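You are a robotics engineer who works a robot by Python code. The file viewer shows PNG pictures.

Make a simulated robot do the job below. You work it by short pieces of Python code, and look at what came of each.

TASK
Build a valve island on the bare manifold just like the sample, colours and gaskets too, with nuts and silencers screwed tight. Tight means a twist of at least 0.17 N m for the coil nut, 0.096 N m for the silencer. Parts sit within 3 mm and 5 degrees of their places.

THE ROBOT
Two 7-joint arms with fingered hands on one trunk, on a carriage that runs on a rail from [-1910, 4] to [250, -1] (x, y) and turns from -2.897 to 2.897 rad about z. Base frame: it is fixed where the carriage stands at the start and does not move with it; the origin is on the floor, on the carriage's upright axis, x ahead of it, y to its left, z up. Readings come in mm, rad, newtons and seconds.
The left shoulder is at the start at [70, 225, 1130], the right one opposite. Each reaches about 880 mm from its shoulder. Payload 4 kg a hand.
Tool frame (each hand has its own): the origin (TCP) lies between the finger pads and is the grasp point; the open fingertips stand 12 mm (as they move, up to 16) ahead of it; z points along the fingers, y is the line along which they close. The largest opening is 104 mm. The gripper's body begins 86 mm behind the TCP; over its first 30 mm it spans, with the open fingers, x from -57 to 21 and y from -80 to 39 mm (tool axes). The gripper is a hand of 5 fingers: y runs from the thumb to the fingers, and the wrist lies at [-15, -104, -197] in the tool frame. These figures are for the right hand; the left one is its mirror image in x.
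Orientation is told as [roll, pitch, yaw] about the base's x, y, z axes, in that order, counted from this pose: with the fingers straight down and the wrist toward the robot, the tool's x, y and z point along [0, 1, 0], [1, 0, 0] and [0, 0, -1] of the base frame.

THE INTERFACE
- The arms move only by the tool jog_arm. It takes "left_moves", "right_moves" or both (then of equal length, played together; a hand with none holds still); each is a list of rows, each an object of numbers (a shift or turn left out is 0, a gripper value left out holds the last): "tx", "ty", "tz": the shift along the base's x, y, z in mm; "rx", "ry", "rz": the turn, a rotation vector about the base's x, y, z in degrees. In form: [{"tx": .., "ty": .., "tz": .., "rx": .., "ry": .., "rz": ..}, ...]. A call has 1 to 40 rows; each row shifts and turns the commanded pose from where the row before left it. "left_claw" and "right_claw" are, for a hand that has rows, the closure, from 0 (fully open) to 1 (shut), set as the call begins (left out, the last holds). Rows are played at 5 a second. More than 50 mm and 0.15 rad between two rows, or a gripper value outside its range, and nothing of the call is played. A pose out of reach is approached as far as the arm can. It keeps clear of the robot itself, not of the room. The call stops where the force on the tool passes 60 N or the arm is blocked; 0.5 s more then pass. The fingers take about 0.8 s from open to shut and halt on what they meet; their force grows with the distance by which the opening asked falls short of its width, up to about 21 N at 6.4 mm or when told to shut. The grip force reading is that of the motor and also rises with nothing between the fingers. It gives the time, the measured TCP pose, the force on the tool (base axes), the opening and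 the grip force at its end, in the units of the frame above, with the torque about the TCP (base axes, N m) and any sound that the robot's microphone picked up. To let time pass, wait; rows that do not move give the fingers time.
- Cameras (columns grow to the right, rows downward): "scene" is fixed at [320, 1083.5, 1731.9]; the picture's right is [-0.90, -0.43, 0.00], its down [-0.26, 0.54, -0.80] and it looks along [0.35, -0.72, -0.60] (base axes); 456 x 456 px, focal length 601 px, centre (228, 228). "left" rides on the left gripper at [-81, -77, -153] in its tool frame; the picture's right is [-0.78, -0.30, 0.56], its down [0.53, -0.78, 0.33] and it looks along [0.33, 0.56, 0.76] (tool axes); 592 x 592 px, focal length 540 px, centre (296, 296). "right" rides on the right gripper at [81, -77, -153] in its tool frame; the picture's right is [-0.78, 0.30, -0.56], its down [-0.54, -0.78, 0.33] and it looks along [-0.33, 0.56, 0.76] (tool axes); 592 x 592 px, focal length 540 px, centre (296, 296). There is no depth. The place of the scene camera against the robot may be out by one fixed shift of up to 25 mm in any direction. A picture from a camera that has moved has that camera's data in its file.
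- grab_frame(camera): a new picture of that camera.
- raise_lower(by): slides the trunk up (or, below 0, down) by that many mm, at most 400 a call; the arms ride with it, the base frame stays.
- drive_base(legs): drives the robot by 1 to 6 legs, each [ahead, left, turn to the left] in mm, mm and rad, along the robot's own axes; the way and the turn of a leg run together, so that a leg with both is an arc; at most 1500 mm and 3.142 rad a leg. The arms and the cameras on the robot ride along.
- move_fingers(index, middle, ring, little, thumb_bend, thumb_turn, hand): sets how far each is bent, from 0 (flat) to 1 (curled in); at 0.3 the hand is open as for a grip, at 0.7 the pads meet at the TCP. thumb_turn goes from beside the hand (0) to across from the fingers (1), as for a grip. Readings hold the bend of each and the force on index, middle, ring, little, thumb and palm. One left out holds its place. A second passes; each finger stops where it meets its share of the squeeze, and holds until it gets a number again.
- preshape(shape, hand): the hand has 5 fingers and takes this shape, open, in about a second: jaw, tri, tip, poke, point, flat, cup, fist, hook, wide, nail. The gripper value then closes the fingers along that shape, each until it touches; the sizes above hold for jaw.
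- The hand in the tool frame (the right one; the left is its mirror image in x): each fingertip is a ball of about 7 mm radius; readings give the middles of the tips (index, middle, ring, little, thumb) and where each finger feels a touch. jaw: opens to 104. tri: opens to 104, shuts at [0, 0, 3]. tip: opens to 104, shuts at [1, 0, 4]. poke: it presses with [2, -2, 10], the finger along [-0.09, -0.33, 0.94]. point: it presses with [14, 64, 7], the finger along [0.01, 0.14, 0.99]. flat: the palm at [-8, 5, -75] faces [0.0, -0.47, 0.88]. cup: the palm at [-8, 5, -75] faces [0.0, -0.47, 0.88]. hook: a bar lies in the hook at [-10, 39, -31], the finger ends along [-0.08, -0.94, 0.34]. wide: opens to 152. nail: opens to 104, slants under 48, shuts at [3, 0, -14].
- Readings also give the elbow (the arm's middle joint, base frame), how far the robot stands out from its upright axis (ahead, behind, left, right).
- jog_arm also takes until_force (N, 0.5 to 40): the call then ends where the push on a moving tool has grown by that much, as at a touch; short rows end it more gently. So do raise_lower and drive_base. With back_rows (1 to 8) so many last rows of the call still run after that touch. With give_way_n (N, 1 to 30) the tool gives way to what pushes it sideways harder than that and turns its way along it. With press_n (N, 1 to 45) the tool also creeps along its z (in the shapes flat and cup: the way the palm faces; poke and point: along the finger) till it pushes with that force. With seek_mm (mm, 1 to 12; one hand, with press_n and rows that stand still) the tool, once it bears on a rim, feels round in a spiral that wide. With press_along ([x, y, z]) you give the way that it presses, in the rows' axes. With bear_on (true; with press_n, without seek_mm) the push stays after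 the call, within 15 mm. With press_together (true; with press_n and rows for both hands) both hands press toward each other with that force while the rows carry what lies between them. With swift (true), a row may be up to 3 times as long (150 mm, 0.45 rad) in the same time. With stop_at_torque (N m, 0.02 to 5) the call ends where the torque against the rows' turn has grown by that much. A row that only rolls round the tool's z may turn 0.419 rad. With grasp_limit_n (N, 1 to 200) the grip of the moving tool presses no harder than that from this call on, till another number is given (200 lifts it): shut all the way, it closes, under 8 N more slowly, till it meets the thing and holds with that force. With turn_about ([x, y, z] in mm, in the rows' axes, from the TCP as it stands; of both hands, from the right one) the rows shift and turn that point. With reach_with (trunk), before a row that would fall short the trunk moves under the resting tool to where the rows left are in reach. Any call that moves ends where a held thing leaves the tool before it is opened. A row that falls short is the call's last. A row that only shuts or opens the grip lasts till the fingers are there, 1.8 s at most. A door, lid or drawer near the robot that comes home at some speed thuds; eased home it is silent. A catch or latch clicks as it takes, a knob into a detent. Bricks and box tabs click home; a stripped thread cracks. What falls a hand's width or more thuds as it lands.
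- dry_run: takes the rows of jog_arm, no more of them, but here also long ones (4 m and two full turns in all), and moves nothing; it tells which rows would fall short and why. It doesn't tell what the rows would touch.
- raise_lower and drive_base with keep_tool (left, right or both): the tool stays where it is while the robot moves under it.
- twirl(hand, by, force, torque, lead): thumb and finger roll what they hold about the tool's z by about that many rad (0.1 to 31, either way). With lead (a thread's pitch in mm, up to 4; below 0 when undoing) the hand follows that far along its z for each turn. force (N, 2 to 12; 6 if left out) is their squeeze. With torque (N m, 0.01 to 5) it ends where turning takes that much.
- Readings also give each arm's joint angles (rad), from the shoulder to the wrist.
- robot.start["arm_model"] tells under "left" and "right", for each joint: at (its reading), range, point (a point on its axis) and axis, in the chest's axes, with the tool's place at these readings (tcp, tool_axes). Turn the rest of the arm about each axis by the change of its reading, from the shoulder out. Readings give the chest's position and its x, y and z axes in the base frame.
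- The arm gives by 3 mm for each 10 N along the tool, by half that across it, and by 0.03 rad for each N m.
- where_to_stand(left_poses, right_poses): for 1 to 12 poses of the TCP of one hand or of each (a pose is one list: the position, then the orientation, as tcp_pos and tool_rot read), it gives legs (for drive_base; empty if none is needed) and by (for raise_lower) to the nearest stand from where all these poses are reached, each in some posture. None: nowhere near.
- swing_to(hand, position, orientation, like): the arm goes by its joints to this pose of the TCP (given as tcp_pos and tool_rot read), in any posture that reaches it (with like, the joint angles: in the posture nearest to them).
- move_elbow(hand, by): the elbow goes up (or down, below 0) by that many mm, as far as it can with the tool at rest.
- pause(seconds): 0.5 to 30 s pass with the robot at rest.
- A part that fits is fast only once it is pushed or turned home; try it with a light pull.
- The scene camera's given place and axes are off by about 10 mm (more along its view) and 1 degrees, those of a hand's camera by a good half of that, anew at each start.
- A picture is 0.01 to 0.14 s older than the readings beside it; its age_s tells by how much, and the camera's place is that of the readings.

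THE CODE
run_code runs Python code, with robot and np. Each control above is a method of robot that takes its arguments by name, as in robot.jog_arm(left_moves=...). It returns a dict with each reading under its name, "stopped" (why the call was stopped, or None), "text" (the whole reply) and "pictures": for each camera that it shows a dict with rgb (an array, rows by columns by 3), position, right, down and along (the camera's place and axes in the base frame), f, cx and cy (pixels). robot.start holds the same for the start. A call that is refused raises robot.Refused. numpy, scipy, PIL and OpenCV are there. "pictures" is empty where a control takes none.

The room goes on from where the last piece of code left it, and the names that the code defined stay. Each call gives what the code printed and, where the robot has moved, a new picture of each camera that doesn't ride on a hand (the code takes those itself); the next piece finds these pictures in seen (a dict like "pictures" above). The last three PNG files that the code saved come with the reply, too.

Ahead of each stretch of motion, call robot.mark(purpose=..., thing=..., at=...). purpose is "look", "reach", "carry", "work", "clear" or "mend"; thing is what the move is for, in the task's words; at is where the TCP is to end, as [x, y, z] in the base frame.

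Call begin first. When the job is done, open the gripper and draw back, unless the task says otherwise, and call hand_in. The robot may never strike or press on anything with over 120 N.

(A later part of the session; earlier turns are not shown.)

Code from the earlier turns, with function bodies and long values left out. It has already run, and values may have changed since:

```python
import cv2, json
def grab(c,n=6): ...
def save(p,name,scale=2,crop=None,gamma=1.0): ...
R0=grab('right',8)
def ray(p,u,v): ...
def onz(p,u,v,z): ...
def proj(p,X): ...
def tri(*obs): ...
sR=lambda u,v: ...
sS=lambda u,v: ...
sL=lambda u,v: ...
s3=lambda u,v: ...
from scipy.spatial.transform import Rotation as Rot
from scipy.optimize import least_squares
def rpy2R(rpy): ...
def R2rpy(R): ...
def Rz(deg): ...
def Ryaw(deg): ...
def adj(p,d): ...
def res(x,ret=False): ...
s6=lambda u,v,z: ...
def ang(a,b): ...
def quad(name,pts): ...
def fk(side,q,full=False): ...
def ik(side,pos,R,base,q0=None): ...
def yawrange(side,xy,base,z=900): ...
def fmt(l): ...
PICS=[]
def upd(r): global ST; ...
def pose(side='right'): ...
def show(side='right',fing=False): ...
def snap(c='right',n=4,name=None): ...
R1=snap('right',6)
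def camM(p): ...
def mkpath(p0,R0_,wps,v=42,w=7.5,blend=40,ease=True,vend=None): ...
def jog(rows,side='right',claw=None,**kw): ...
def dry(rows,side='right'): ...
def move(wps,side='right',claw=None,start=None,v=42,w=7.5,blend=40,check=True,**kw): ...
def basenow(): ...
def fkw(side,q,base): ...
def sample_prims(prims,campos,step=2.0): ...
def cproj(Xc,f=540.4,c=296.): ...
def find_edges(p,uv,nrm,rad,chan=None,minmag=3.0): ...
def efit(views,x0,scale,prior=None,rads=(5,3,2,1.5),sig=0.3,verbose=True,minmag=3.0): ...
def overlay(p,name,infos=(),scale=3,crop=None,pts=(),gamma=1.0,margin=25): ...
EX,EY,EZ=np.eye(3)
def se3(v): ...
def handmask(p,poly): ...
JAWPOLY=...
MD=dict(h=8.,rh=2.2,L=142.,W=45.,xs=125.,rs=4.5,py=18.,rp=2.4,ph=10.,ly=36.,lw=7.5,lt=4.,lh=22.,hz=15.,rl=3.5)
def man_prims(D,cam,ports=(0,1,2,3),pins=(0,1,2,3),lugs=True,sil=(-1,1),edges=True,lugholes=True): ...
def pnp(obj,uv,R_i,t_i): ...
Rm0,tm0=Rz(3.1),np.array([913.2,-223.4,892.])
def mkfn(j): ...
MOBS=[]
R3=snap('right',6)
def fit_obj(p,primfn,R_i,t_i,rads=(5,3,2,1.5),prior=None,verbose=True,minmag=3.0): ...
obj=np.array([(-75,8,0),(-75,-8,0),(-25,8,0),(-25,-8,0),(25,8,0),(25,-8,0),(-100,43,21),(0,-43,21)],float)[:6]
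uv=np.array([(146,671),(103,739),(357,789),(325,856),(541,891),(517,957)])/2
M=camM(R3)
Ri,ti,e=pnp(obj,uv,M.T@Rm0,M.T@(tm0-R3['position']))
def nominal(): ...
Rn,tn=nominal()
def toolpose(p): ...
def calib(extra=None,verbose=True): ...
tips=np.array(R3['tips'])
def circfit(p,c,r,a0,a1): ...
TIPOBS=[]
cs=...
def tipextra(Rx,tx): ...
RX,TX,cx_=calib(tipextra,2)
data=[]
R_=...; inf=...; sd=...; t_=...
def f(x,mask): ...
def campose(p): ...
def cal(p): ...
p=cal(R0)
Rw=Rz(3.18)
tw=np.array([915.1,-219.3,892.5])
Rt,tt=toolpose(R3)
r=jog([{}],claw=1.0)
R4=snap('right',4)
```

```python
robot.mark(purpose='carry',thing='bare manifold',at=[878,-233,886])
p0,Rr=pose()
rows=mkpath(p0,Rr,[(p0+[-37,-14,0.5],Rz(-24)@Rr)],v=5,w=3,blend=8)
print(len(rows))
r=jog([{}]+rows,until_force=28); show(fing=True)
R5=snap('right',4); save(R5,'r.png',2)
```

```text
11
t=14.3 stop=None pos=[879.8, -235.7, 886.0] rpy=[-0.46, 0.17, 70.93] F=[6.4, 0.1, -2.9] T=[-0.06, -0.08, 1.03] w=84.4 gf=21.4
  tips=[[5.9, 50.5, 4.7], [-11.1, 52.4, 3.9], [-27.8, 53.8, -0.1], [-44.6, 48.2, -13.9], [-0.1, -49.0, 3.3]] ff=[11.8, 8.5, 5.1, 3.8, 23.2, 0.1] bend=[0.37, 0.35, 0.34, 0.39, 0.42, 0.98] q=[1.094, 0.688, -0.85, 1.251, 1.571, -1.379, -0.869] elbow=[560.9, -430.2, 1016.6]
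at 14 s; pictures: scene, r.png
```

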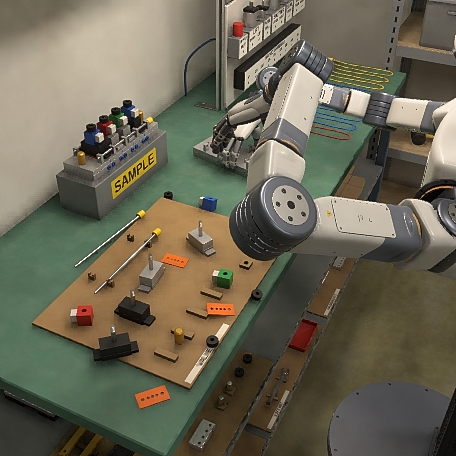

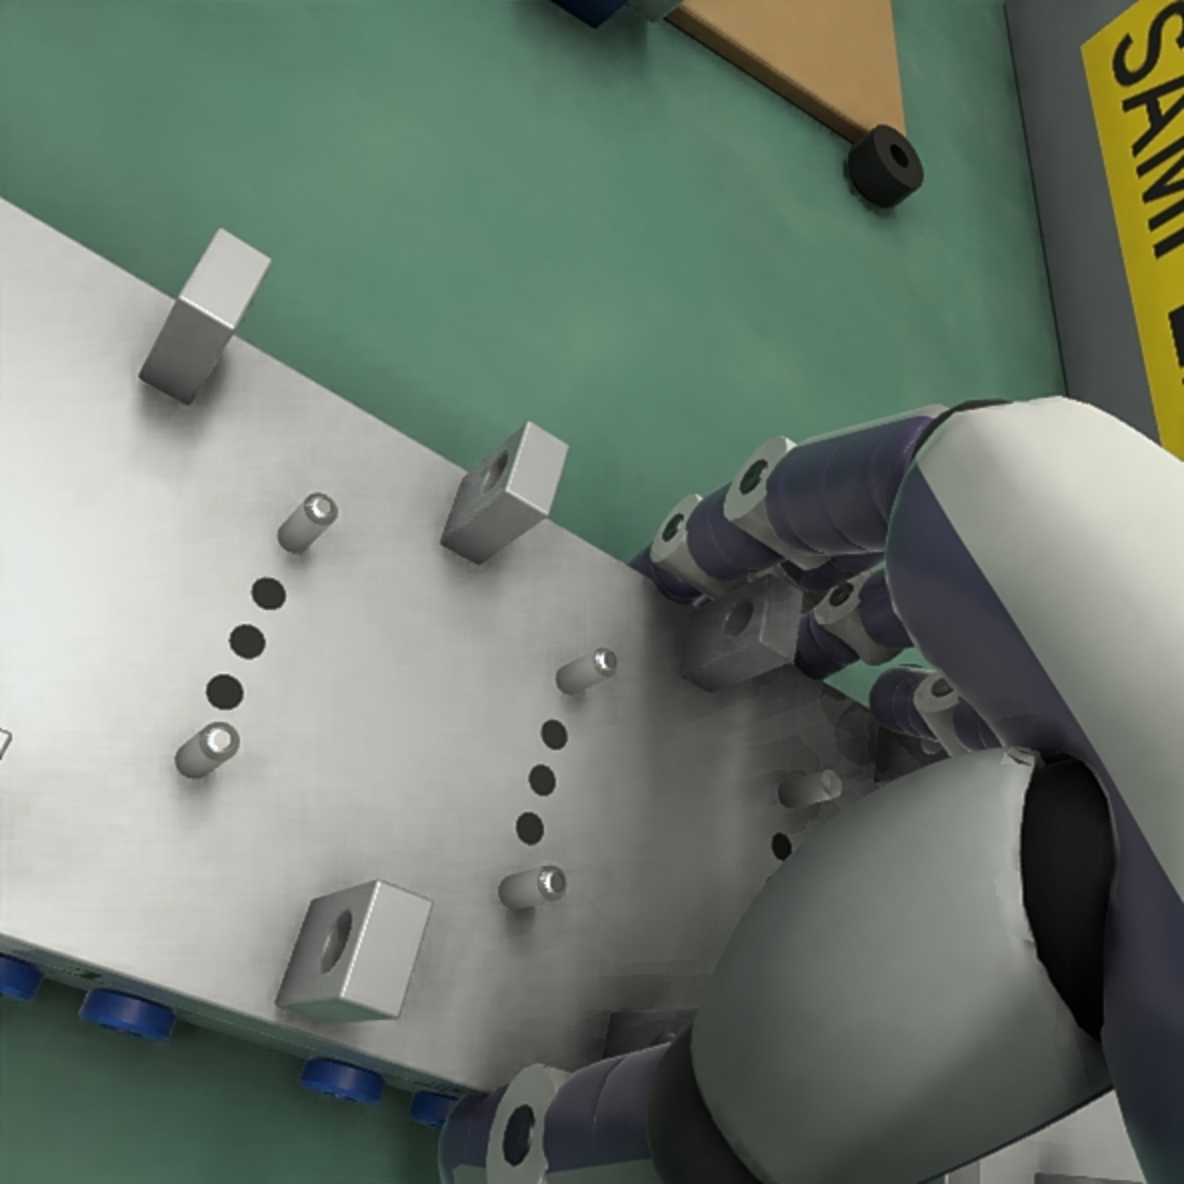

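```python
def w2c(p,Rw,tw):
    Rc_,pc=campose(p); return Rc_.T@Rw,Rc_.T@(np.array(tw)-pc)
def c2w(p,R_,t_):
    Rc_,pc=campose(p); return Rc_@R_,Rc_@t_+pc
def desc(Rw,tw):
    return f"pos={np.round(tw,2).tolist()} yaw={np.degrees(np.arctan2(Rw[1,0],Rw[0,0])):.2f} up={np.round(np.degrees(Rw[:2,2]),2).tolist()}"
GRIPPOLY=[(305,280),(322,250),(385,210),(470,195),(535,192),(592,225),(592,592),(212,592),(215,545),(320,500),(345,450),(400,398),(420,365),(385,338),(342,315)]
R4['mask']=handmask(R4,GRIPPOLY);R5['mask']=handmask(R5,GRIPPOLY)
R_,t_,sd,inf=fit_obj(R4,lambda c:man_prims(MD,c),*w2c(R4,Rz(3.18),[915.1,-219.3,892.5]),rads=(8,5,3,2,1.5)); print(desc(*c2w(R4,R_,t_)))
MOBS.append((R4,R_,t_,0)); overlay(R4,'a.png',inf,crop=(0,0,592,592),scale=2)
obj=np.array([(-75,8,0),(-75,-8,0),(-25,8,0),(-25,-8,0),(25,8,0),(-50,43,21)],float)[:5]
uv=np.array([(268,594),(224,691),(554,735),(530,828),(782,846)])/2
Ri,ti,e=pnp(obj,uv,*w2c(R5,Rz(-15),[878,-233,892.5])); print(e)
R_,t_,sd,inf=fit_obj(R5,lambda c:man_prims(MD,c),Ri,ti,rads=(5,3,2,1.5)); Rw,tw=c2w(R5,R_,t_); print(desc(Rw,tw),np.linalg.norm(tw[:2]-[915.1,-219.3]))
for X in[(104,36,15),(104,-36,15),(335,36,15),(335,-36,15),(190,36,15)]: print(X,Rw@X+tw)
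p=cal(R1); print('sample corner',onz(p,229/2,250/2,867),onz(p,385/2,55/2,867), 'wall',onz(p,830/2,418/2,867),'panel',onz(p,808/2,675/2,867))
```

```text
view 7 n 195 / 588 med 0.374 inl 0.68
pos=[914.85, -220.43, 891.96] yaw=3.21 up=[-0.06, 0.54]
0.18534867643241723
  view 8 n 189 / 588 med 0.461 inl 0.61
pos=[886.96, -237.35, 891.91] yaw=-12.88 up=[0.09, 0.34] 33.43287132978271
(104, 36, 15) [ 996.39 -225.35  906.67]
(104, -36, 15) [ 980.34 -295.54  907.11]
(335, 36, 15) [1221.58 -276.84  906.63]
(335, -36, 15) [1205.53 -347.02  907.06]
(190, 36, 15) [1080.23 -244.52  906.66]
sample corner [1080.1  -159.31  867.  ] [1254.53 -159.39  867.  ] wall [1258.86 -496.98  867.  ] panel [1073.97 -523.99  867.  ]
at 14 s; pictures: a.png
```

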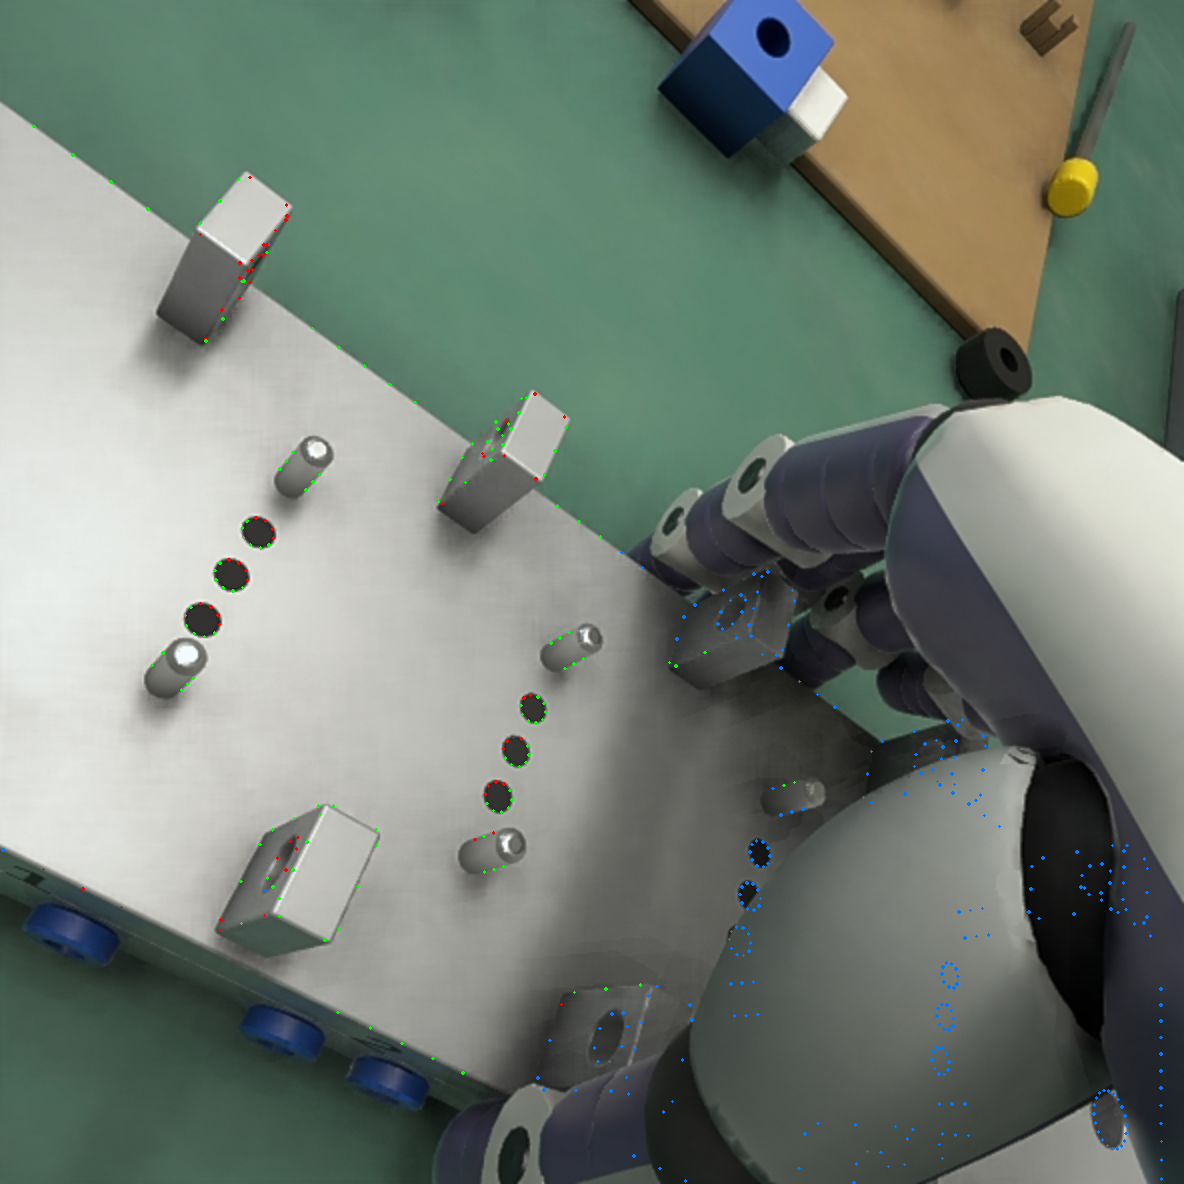

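```python
robot.mark(purpose='carry',thing='bare manifold',at=[871,-232,886])
p0,Rr=pose()
rows=mkpath(p0,Rr,[(p0+[-9,3,0],Rz(-8)@Rr)],v=3,w=2.5,blend=4)
r=jog(rows,until_force=28); show(fing=True)
R6=snap('right',4); R6['mask']=handmask(R6,GRIPPOLY)
R_,t_,sd,inf=fit_obj(R6,lambda c:man_prims(MD,c),R_,t_,rads=(12,8,5,3,2,1.5)); Rw,tw=c2w(R6,R_,t_); print(desc(Rw,tw),np.linalg.norm(tw[:2]-[915.1,-219.3]))
overlay(R6,'a.png',inf,crop=(0,0,592,592),scale=2)
```

```text
t=15.9 stop=None pos=[870.5, -232.1, 886.3] rpy=[-0.74, 0.0, 63.14] F=[6.3, -1.6, -2.0] T=[0.0, 0.0, 0.93] w=84.3 gf=20.9
  tips=[[5.9, 50.5, 4.7], [-11.1, 52.4, 3.9], [-27.8, 53.8, -0.1], [-44.6, 48.2, -13.9], [1.6, -49.1, 3.7]] ff=[11.5, 7.6, 5.1, 2.8, 23.3, 0.0] bend=[0.37, 0.35, 0.34, 0.39, 0.42, 0.98] q=[1.051, 0.74, -0.846, 1.384, 1.506, -1.302, -0.67] elbow=[543.0, -449.1, 1011.8]
  view 9 n 187 / 588 med 0.412 inl 0.63
pos=[876.65, -235.01, 892.03] yaw=-20.12 up=[0.1, 0.04] 41.53035710316453
at 16 s; pictures: scene, a.png
```

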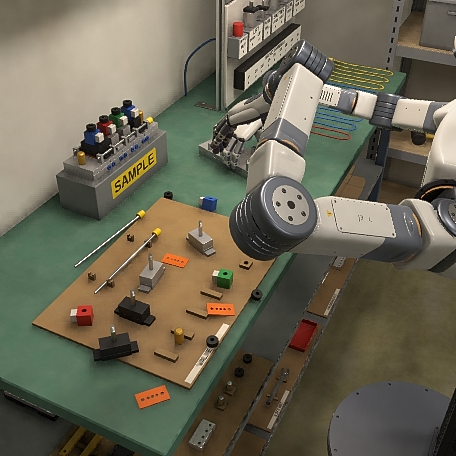

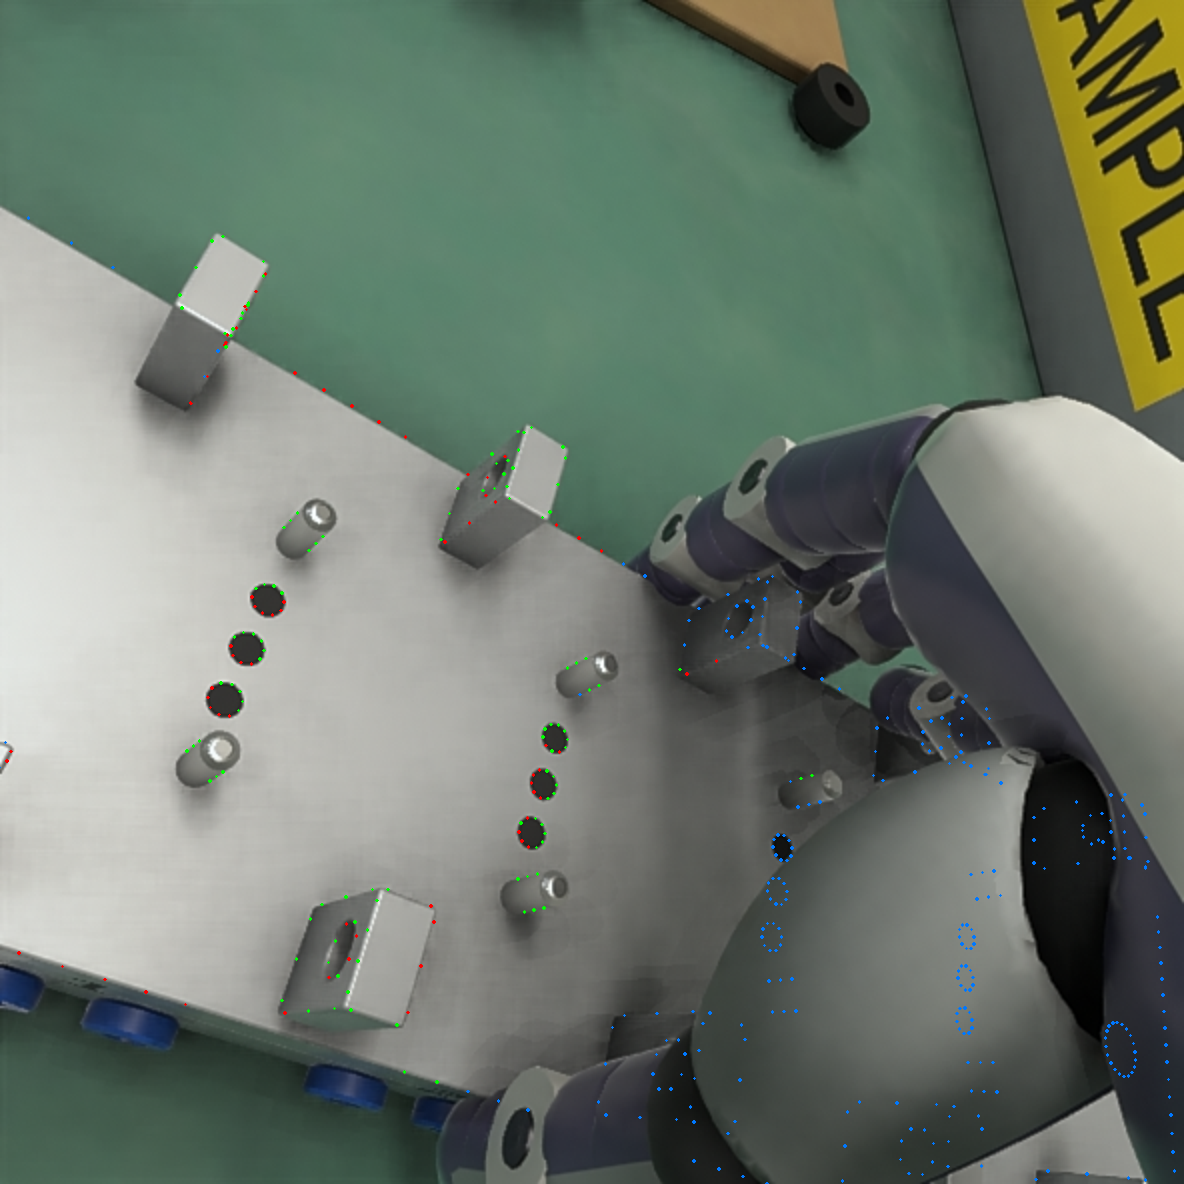

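```python
robot.mark(purpose='clear',thing='bare manifold',at=[870,-232,996])
r=jog([{}],claw=0.0); show()
r=upd(robot.raise_lower(by=110)); show()
R7=snap('right',4); R7['mask']=handmask(R7,JAWPOLY)
R_,t_,sd,inf=fit_obj(R7,lambda c:man_prims(MD,c),*w2c(R7,Rw,tw),rads=(8,5,3,2,1.5)); Rw,tw=c2w(R7,R_,t_); print(desc(Rw,tw),np.linalg.norm(tw[:2]-[915.1,-219.3]))
MOBS.append((R7,R_,t_,1))
robot.mark(purpose='reach',thing='gasket',at=[850,270,996])
r=upd(robot.drive_base(legs=[[0,0,float(np.radians(44))]])); show(fing=True); print(r['text'][-330:])
R8=snap('right',4); R8['mask']=handmask(R8,JAWPOLY)
save(R7,'a.png',2);save(R8,'r.png',2)
```

```text
t=17.7 stop=None pos=[869.2, -231.3, 887.4] rpy=[-0.74, 0.0, 63.14] F=[-0.8, 0.4, 0.2] T=[0.01, 0.0, -0.03] w=101.7 gf=0.1
t=19.7 stop=None pos=[869.5, -231.7, 996.8] rpy=[-0.63, 0.0, 63.14] F=[-0.7, 0.1, 0.1] T=[-0.04, 0.0, -0.02] w=101.7 gf=0.0
  view 10 n 341 / 588 med 0.193 inl 0.9
pos=[877.49, -234.3, 893.06] yaw=-20.17 up=[-0.02, 0.04] 40.4942109318518
t=22.2 stop=None pos=[854.7, 265.8, 997.5] rpy=[-0.63, -0.06, 107.03] F=[-0.1, 0.8, 0.2] T=[0.0, -0.01, -0.01] w=101.7 gf=0.1
  tips=[[6.4, 58.5, 3.3], [-10.8, 59.3, 3.9], [-27.8, 59.8, -0.1], [-42.2, 55.7, -19.2], [0.5, -60.0, 2.1]] ff=[0.0, 0.0, 0.0, 0.1, 0.0, 0.1] bend=[0.31, 0.3, 0.3, 0.33, 0.33, 0.97] q=[1.047, 0.738, -0.845, 1.382, 1.504, -1.304, -0.672] elbow=[766.5, -113.2, 1122.0]
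-0.845, 1.382, 1.504, -1.304, -0.672]
right_elbow: [766.5, -113.2, 1122.0]
trunk travel left (down, up): [-738.0, 202.0]
robot x, y, heading: [247.4, -0.9, 0.761]
stands out: [700.0, 1805.0, 1729.0, 522.0]
chest position: [245.2, -2.0, 1242.4]
chest axes: [[0.7255, 0.6882, 0.0], [-0.6882, 0.7255, 0.0006], [0.0004, -0.0004, 1.0]]
at 22 s; pictures: scene, a.png, r.png
```

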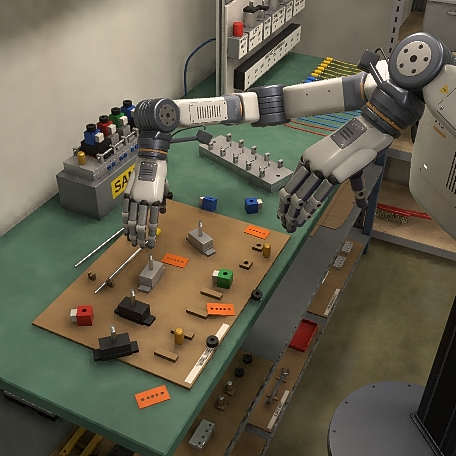

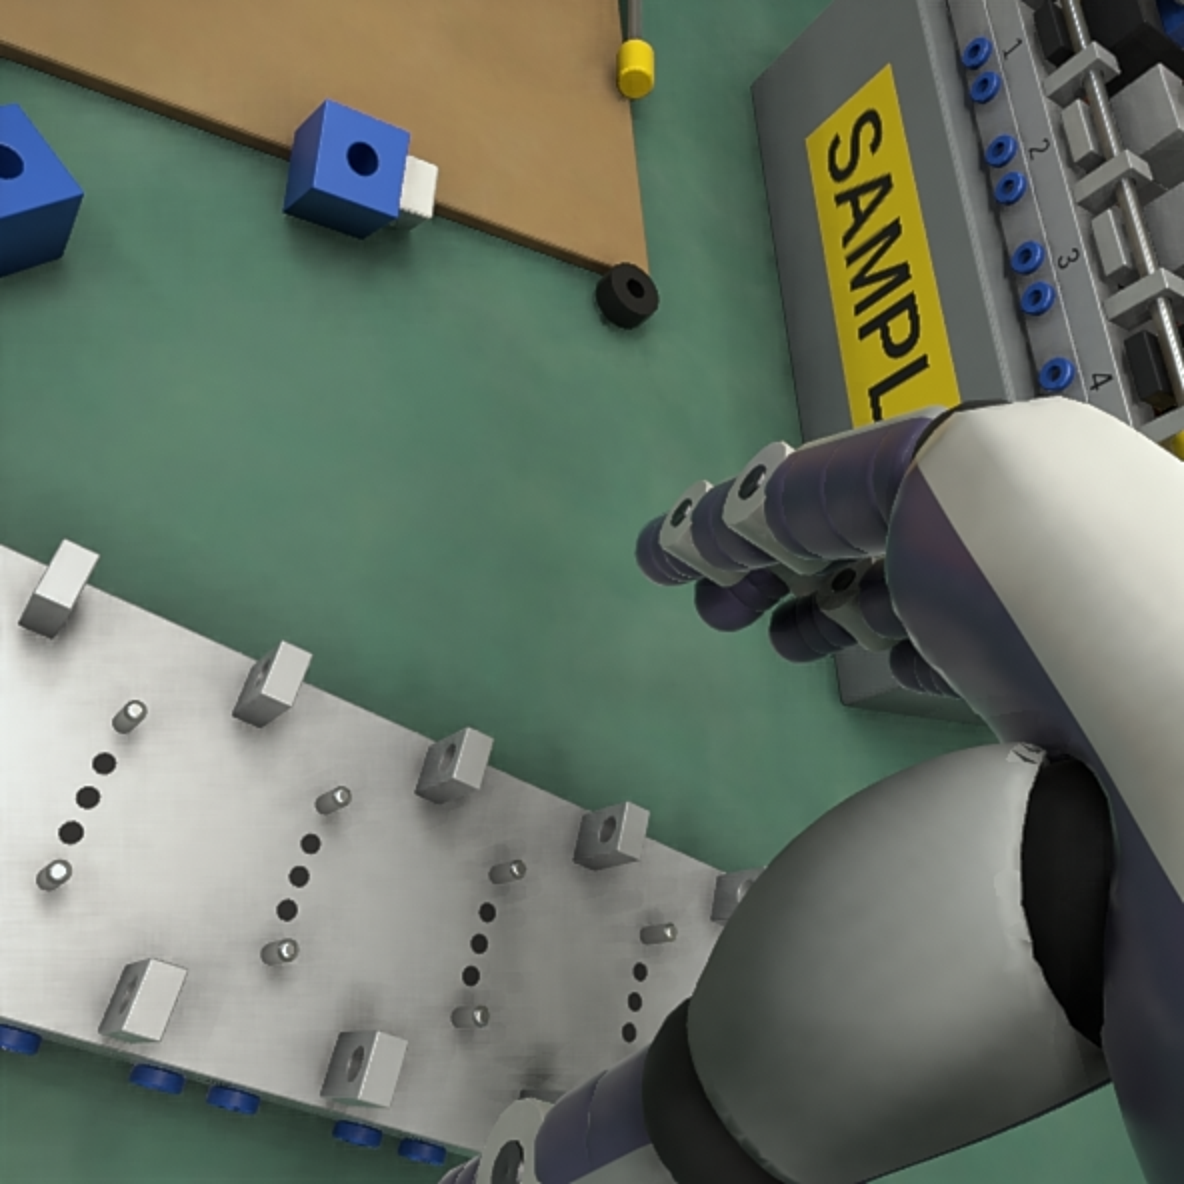

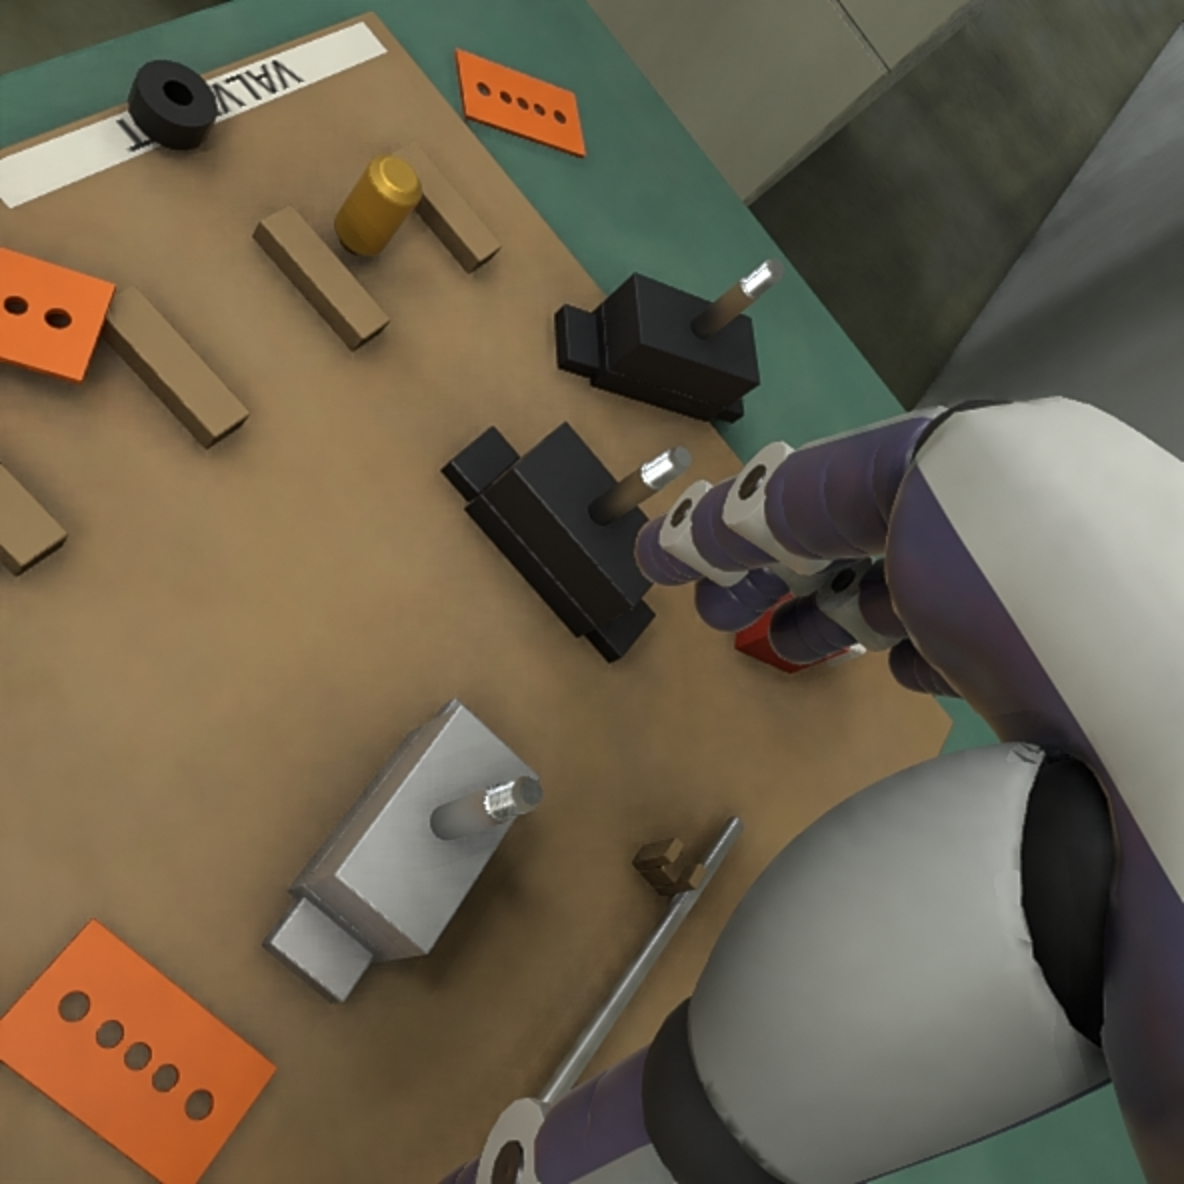

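```python
RX,TX,cx_=calib(tipextra,1)
GD=dict(L=27.5,W=16.,ro=2.9,ri=2.5,t=1.5)
def gas_prims(D,cam,holes=True,n=12):
    L,W,t=D['L'],D['W'],D['t']; pr=[]
    # outline: silhouette is the bottom edge on the side that faces the camera. origin: top centre
    for s in(-1,1):
        z=-t if s*cam[0]>L else 0; pr.append(('L',(s*L,-W,z),(s*L,W,z),n))
        z=-t if s*cam[1]>W else 0; pr.append(('L',(-L,s*W,z),(L,s*W,z),n+6))
    if holes:
        a=np.degrees(np.arctan2(cam[1],cam[0]))
        for x,r in[(-18,D['ro']),(-8,D['ri']),(0,D['ri']),(8,D['ri']),(18,D['ro'])]:
            pr.append(('C',(x,0,0),EX,EY,r,7,a-60,a+60)); pr.append(('C',(x,0,-t),EX,EY,r,5,a+140,a+220))
    return pr
p=cal(R8)
c=[onz(p,u/2,v/2,873.5) for u,v in[(74,1005),(199,1104),(93,919),(276,1069)]]; print(c,ang(c[0],c[1]),ang(c[2],c[3]))
g2R,g2t=Rz(ang(c[0],c[1])[0]),(c[0]+c[1])/2
Ri,ti=w2c(R8,g2R,g2t); keys=list(GD)
def fn(x):
    D=dict(zip(keys,x[6:])); dR,dt=se3(x); return gas_prims(D,-Ri.T@ti),Ri@dR,ti+Ri@dt
x,sd,info=efit([(R8,fn)],np.r_[np.zeros(6),list(GD.values())],[1,1,1,.005,.005,.005]+[1]*5,prior=lambda x:x[3:5]/0.003,rads=(4,3,2,1.5))
print(dict(zip(keys,np.round(x[6:],2))),sd,desc(*c2w(R8,*fn(x)[1:]))); overlay(R8,'a.png',info)
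robot.mark(purpose='reach',thing='gasket',at=[713,38,930])
r=upd(robot.preshape(shape='nail',hand='right')); show(fing=True); print(r['text'])
R9=snap('right',4); save(R9,'r.png',2); save(R8,'b.png',5,(120,330,300,520))
```

```text
cost 15.6 dt [1.7  5.74 3.49] drot deg [-0.21  0.22 -0.23] ztop 892.09 man [(np.float64(915.3), np.float64(-219.5), np.float64(3.2)), (np.float64(877.8), np.float64(-234.1), np.float64(-20.16))]
sd [0.67 0.46 0.74 0.06 0.06 0.18 0.78]
[array([825.39, 212.77, 873.5 ]), array([861.14, 215.4 , 873.5 ]), array([814.79, 227.47, 873.5 ]), array([869.97, 231.44, 873.5 ])] (4.2, 35.8) (4.1, 55.3)
  view 11 n 115 / 120 med 0.056 inl 1.0
{'L': np.float64(27.82), 'W': np.float64(15.76), 'ro': np.float64(3.28), 'ri': np.float64(2.99), 't': np.float64(0.47)} [0.11 0.08 0.6  0.   0.   0.   0.07 0.05 0.05 0.05 0.43] pos=[843.87, 214.25, 872.01] yaw=4.34 up=[-0.02, -0.02]
t=23.1 stop=None pos=[853.9, 266.9, 997.8] rpy=[-0.74, -0.06, 107.03] F=[0.4, 0.6, -0.1] T=[0.01, -0.03, -0.03] w=102.8 gf=0.1
  tips=[[1.4, 57.8, 3.1], [-9.8, -2.5, -46.1], [-24.5, -7.2, -53.0], [-37.4, -10.1, -55.5], [0.5, -60.0, 2.1]] ff=[0.1, 0.1, 0.0, 0.1, 0.0, 0.0] bend=[0.31, 0.92, 0.94, 0.93, 0.3, 0.97] q=[1.047, 0.738, -0.843, 1.382, 1.504, -1.302, -0.67] elbow=[766.5, -113.2, 1122.0]
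t: 23.1
left_tcp_pos: [469.3, 423.3, 1262.5]
left_tool_rot: [0.002, 0.001, 0.76]
left_contact_force: [-0.3, 0.0, -0.4]
left_wrist_torque: [0.01, -0.04, -0.01]
left_gripper_width: 103.8
left_gripper_force: 0.1
left_shape: jaw
left_bend: [0.3, 0.3, 0.3, 0.3, 0.3, 0.97]
left_finger forces: [0.0, 0.0, 0.1, 0.0, 0.1, 0.0]
left_fingertips: [[-6.2, 58.4, 3.0], [10.8, 58.6, 4.2], [27.8, 59.5, 0.1], [43.1, 57.2, -19.4], [-0.4, -59.0, 1.3]]
left_joint angles: [2.061, 0.834, -1.374, 2.112, 1.524, -1.695, 1.265]
left_elbow: [129.6, 529.1, 1360.1]
right_tcp_pos: [853.9, 266.9, 997.8]
right_tool_rot: [-0.013, -0.001, 1.868]
right_contact_force: [0.4, 0.6, -0.1]
right_wrist_torque: [0.01, -0.03, -0.03]
right_gripper_width: 102.8
right_gripper_force: 0.1
right_shape: nail
right_bend: [0.31, 0.92, 0.94, 0.93, 0.3, 0.97]
right_finger forces: [0.1, 0.1, 0.0, 0.1, 0.0, 0.0]
right_fingertips: [[1.4, 57.8, 3.1], [-9.8, -2.5, -46.1], [-24.5, -7.2, -53.0], [-37.4, -10.1, -55.5], [0.5, -60.0, 2.1]]
right_joint angles: [1.047, 0.738, -0.843, 1.382, 1.504, -1.302, -0.67]
right_elbow: [766.5, -113.2, 1122.0]
trunk travel left (down, up): [-738.0, 202.0]
robot x, y, heading: [247.4, -0.9, 0.761]
stands out: [693.0, 1805.0, 1729.0, 522.0]
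chest position: [244.6, -1.5, 1242.4]
chest axes: [[0.7252, 0.6886, 0.0], [-0.6886, 0.7252, -0.0001], [-0.0001, 0.0, 1.0]]
at 23 s; pictures: scene, a.png, r.png, b.png
```

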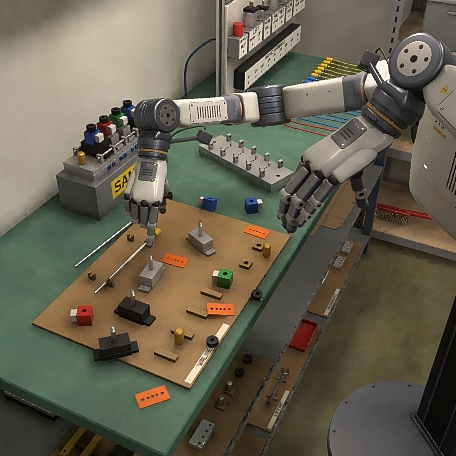

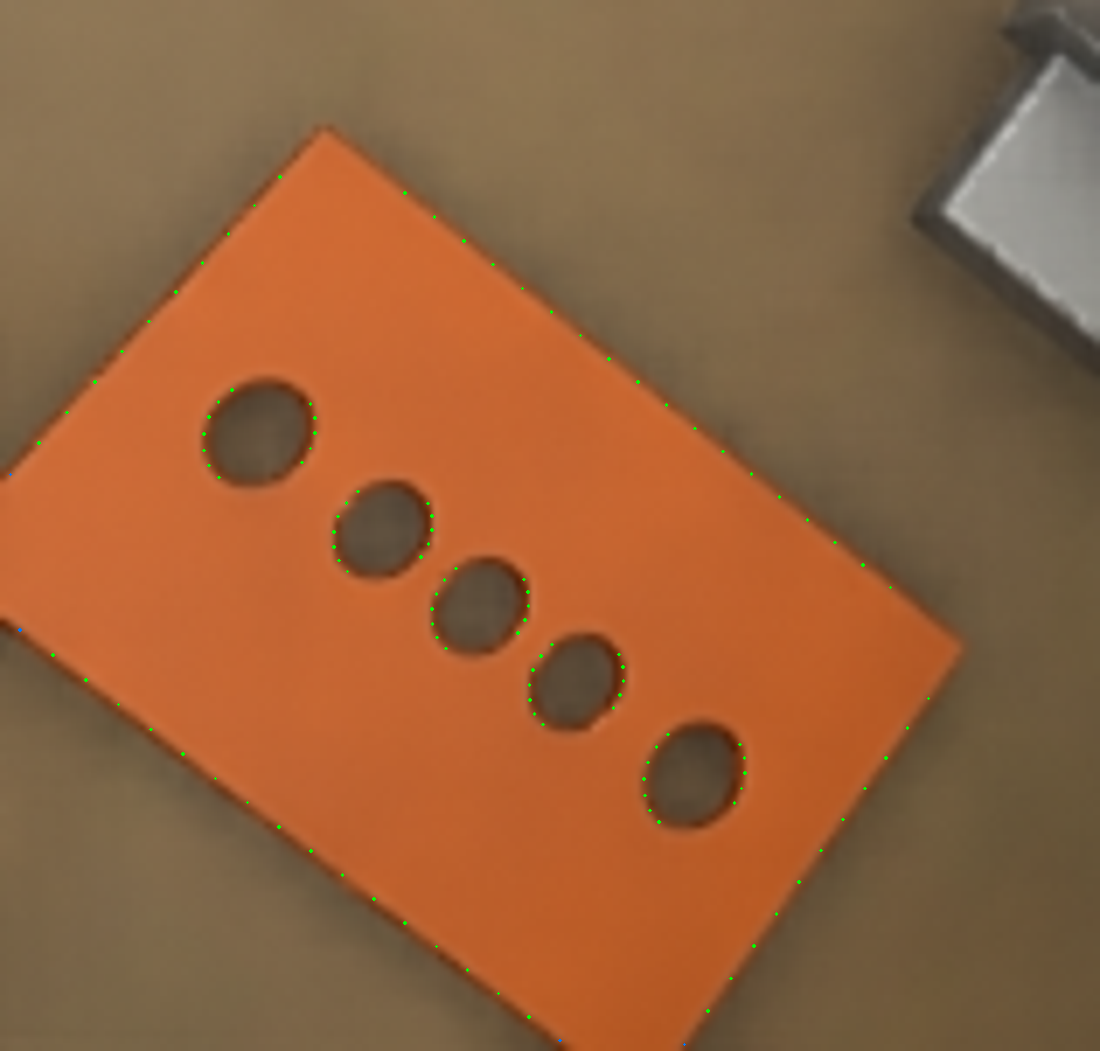

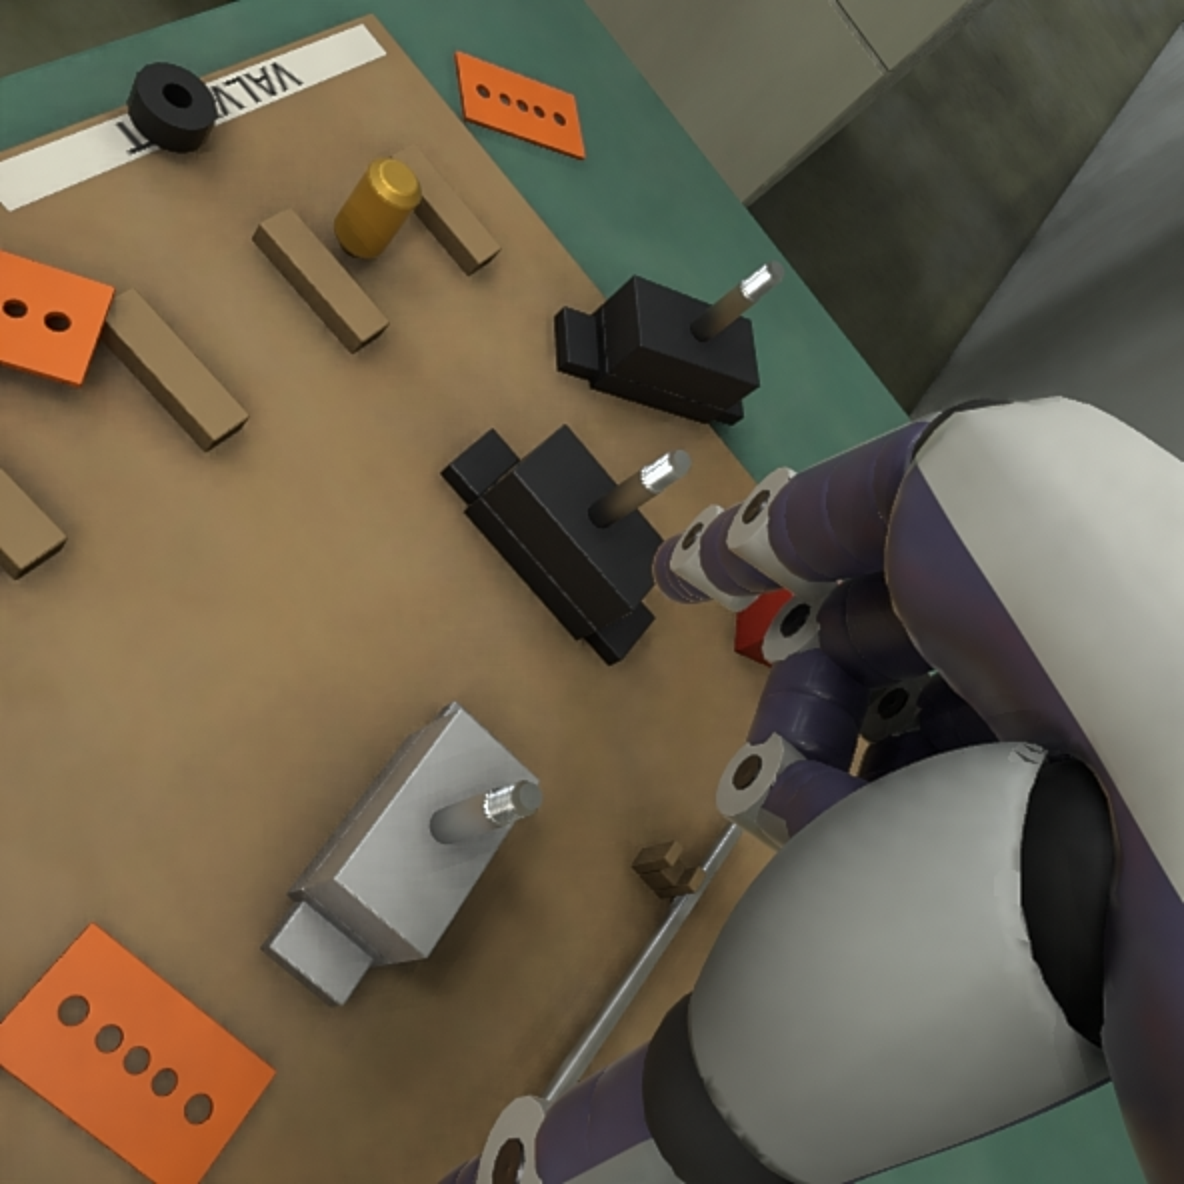

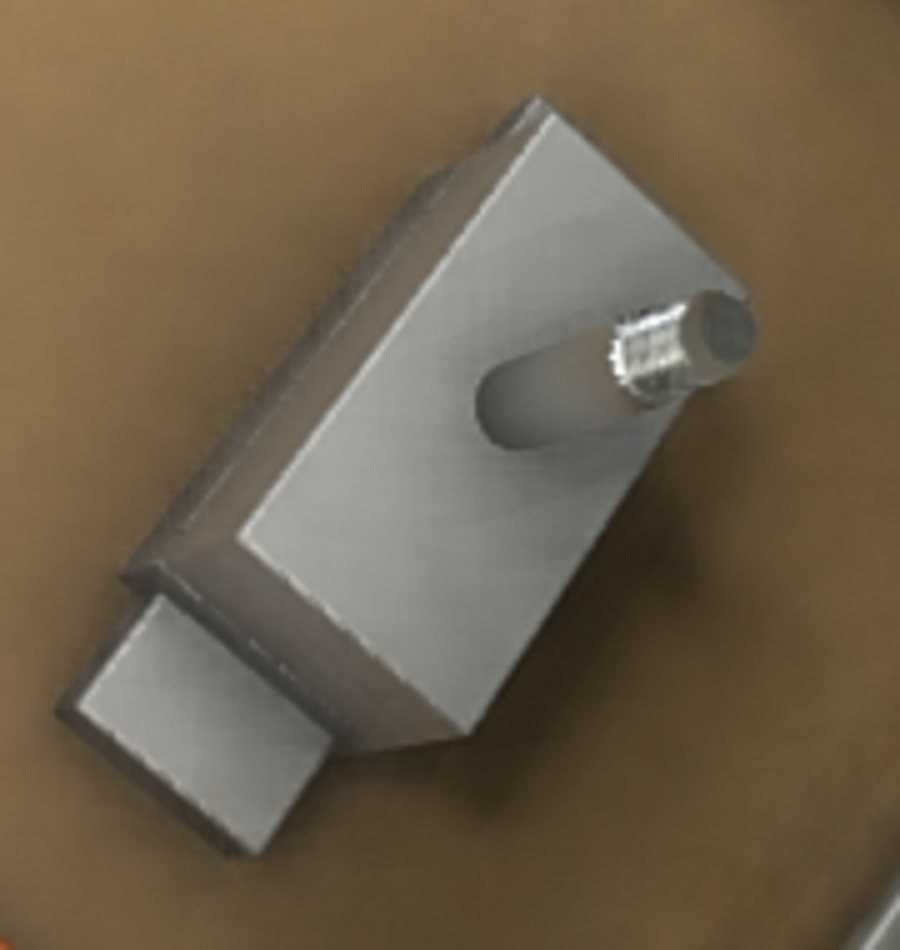

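```python
GD.update(L=27.85,W=15.8,ro=3.25,ri=2.98,t=1.2)
robot.mark(purpose='reach',thing='gasket',at=[723,37,915])
p0,Rr=pose()
wps=[((745,70,985),Ryaw(90)),((723,37,915),Ryaw(88))]
print(dry(mkpath(p0,Rr,wps))['text'])
move(wps,claw=0.575); show(fing=True)
p=snap('right',4); save(p,'r.png',2)
```

```text
every row is in reach
right fingertips at the last pose, as now bent (base frame): [[724.0, 95.0, 912.0], [732.0, 34.0, 961.0], [748.0, 29.0, 968.0], [760.0, 26.0, 971.0], [721.0, -23.0, 913.0]]
t=25.5 stop=None pos=[723.1, 37.3, 916.7] rpy=[0.23, 0.06, 87.89] F=[-0.3, -0.5, -0.9] T=[0.04, 0.0, 0.01] w=44.5 gf=0.0
  >> ["right joints allow a turn about the tool's z of: [0.0, -3.491]"]
t=25.5 stop=None pos=[723.1, 37.3, 916.7] rpy=[0.23, 0.06, 87.89] F=[-0.3, -0.5, -0.9] T=[0.04, 0.0, 0.01] w=44.5 gf=0.0
  tips=[[0.7, 28.6, -14.0], [-9.9, -4.7, -46.7], [-24.5, -7.4, -55.2], [-37.1, -8.3, -62.4], [0.9, -29.9, -14.8]] ff=[0.0, 0.0, 0.0, 0.0, 0.0, 0.0] bend=[0.62, 0.93, 0.95, 0.96, 0.4, 1.0] q=[0.351, 1.62, -0.86, 2.267, 1.316, -0.513, -0.079] elbow=[690.1, -355.0, 1247.4]
at 25 s; pictures: scene, r.png
```

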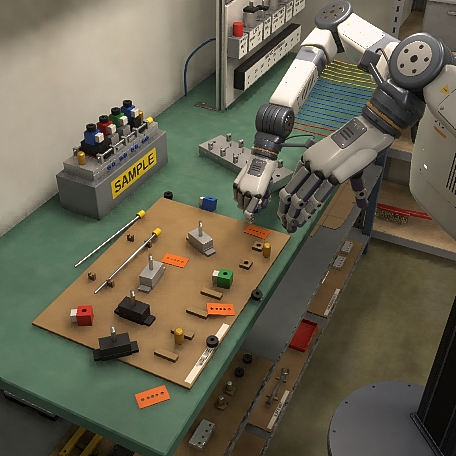

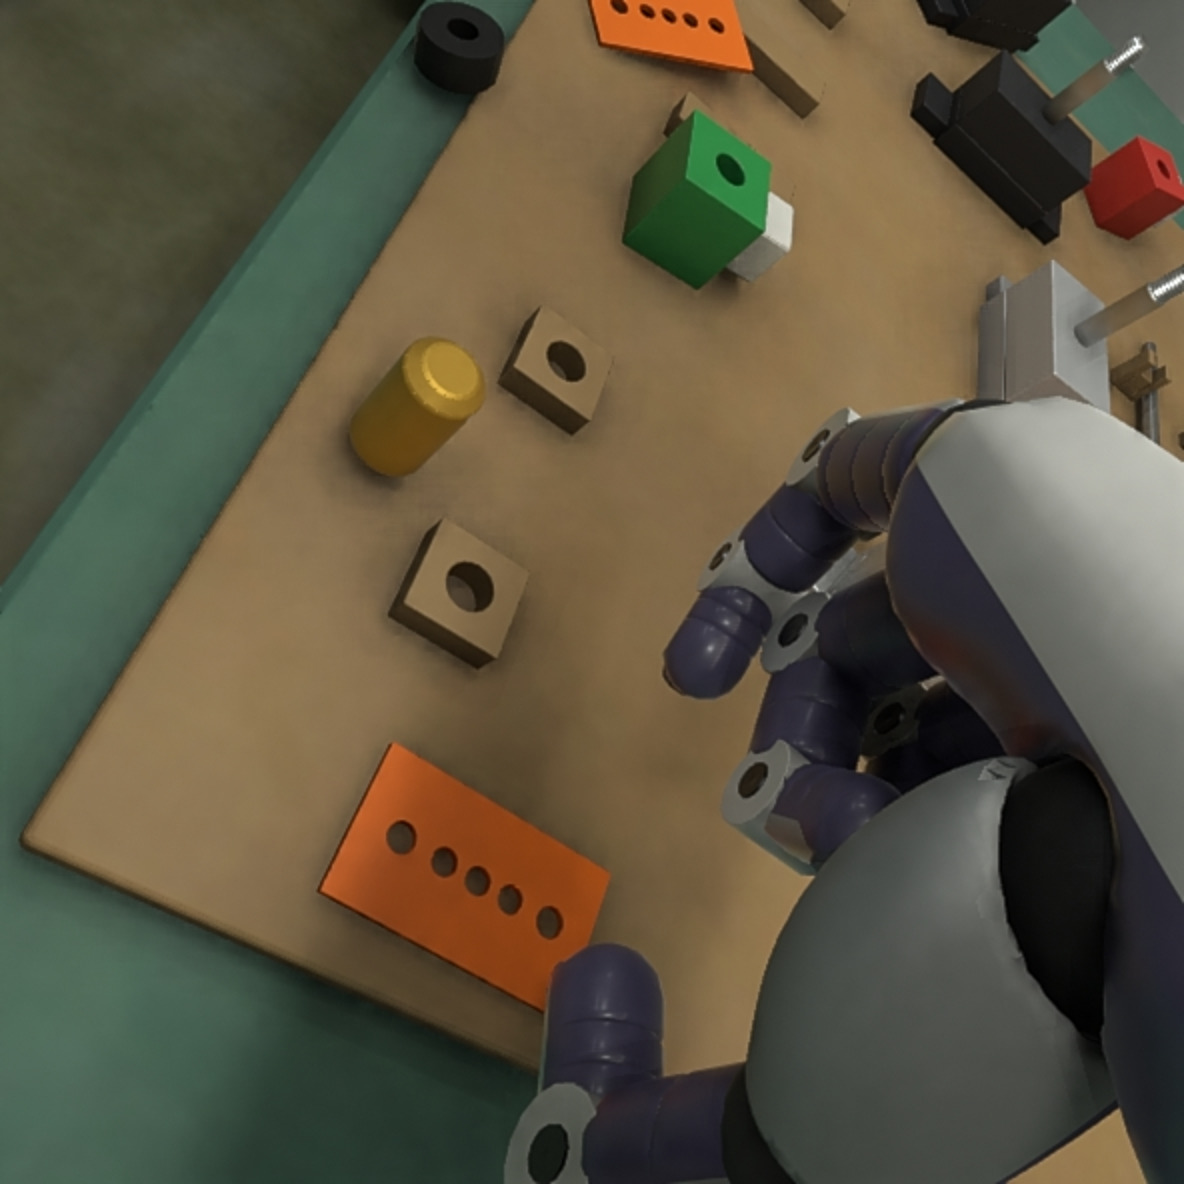

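```python
def darkmask(p):
    # hand pixels: right/lower region plus purple finger skin
    a=p['rgb']; m=handmask(p,[(400,200),(535,192),(592,225),(592,592),(372,592),(378,470),(400,435),(358,405),(378,340),(385,240)])
    pur=(a[...,2]>a[...,1]+3)&(a[...,0]>a[...,1]-6)&(a[...,2]>a[...,0]-8)&(a[...,2]<a[...,0]*1.7+10)
    pur=cv2.morphologyEx(pur.astype(np.uint8),cv2.MORPH_OPEN,np.ones((3,3)))
    return m|(cv2.dilate(pur,np.ones((9,9)))>0)
def upprior(p,Ri,sd=0.004,z=None,zsd=0.7,ti=None):
    Rc_,pc=campose(p)
    def pr(x):
        dR,dt=se3(x); u=(Rc_@Ri@dR)[:2,2]; r=list(u/sd)
        if z is not None: r.append(((Rc_@(ti+Ri@dt)+pc)[2]-z)/zsd)
        return np.array(r)
    return pr
def fit_gasket(p,Rw,tw,flat=True,z=None,rads=(8,5,3,2,1.5),name='a.png'):
    Ri,ti=w2c(p,Rw,tw)
    R_,t_,sd,inf=fit_obj(p,lambda c:gas_prims(GD,c),Ri,ti,rads=rads,prior=upprior(p,Ri,0.004 if flat else 0.2,z,ti=ti))
    print(desc(*c2w(p,R_,t_)),sd[:3],np.degrees(sd[3:])); overlay(p,name,inf); return R_,t_
def from2(p,a,b_,z,s=2):
    q=cal(p); A,B=onz(q,a[0]/s,a[1]/s,z),onz(q,b_[0]/s,b_[1]/s,z); return Rz(ang(A,B)[0]),(A+B)/2
p['mask']=darkmask(p)
R_,t_=fit_gasket(p,*from2(p,(401,837),(549,922),872))
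G1=c2w(p,R_,t_); print(toolpose(p)[1])
c=circfit(p,(352,330),19,30,150); print(c,cproj((np.array(p['tips'][0])-TX)@RX))
c=circfit(p,(304,497),25,190,340); print(c,cproj((np.array(p['tips'][4])-TX)@RX))
save(p,'b.png',6,(260,270,420,560),0.6)
```

```text
view 13 n 113 / 120 med 0.106 inl 0.87
pos=[722.13, 34.74, 871.04] yaw=-3.09 up=[-0.14, -0.1] [0.09 0.09 0.24] [0.19 0.16 0.09]
[722.07  37.84 917.07]
[351.32 326.36  23.3 ] [353.15 330.8 ]
[302.98 500.17  28.36] [304.84 497.95]
at 25 s; pictures: a.png, b.png
```

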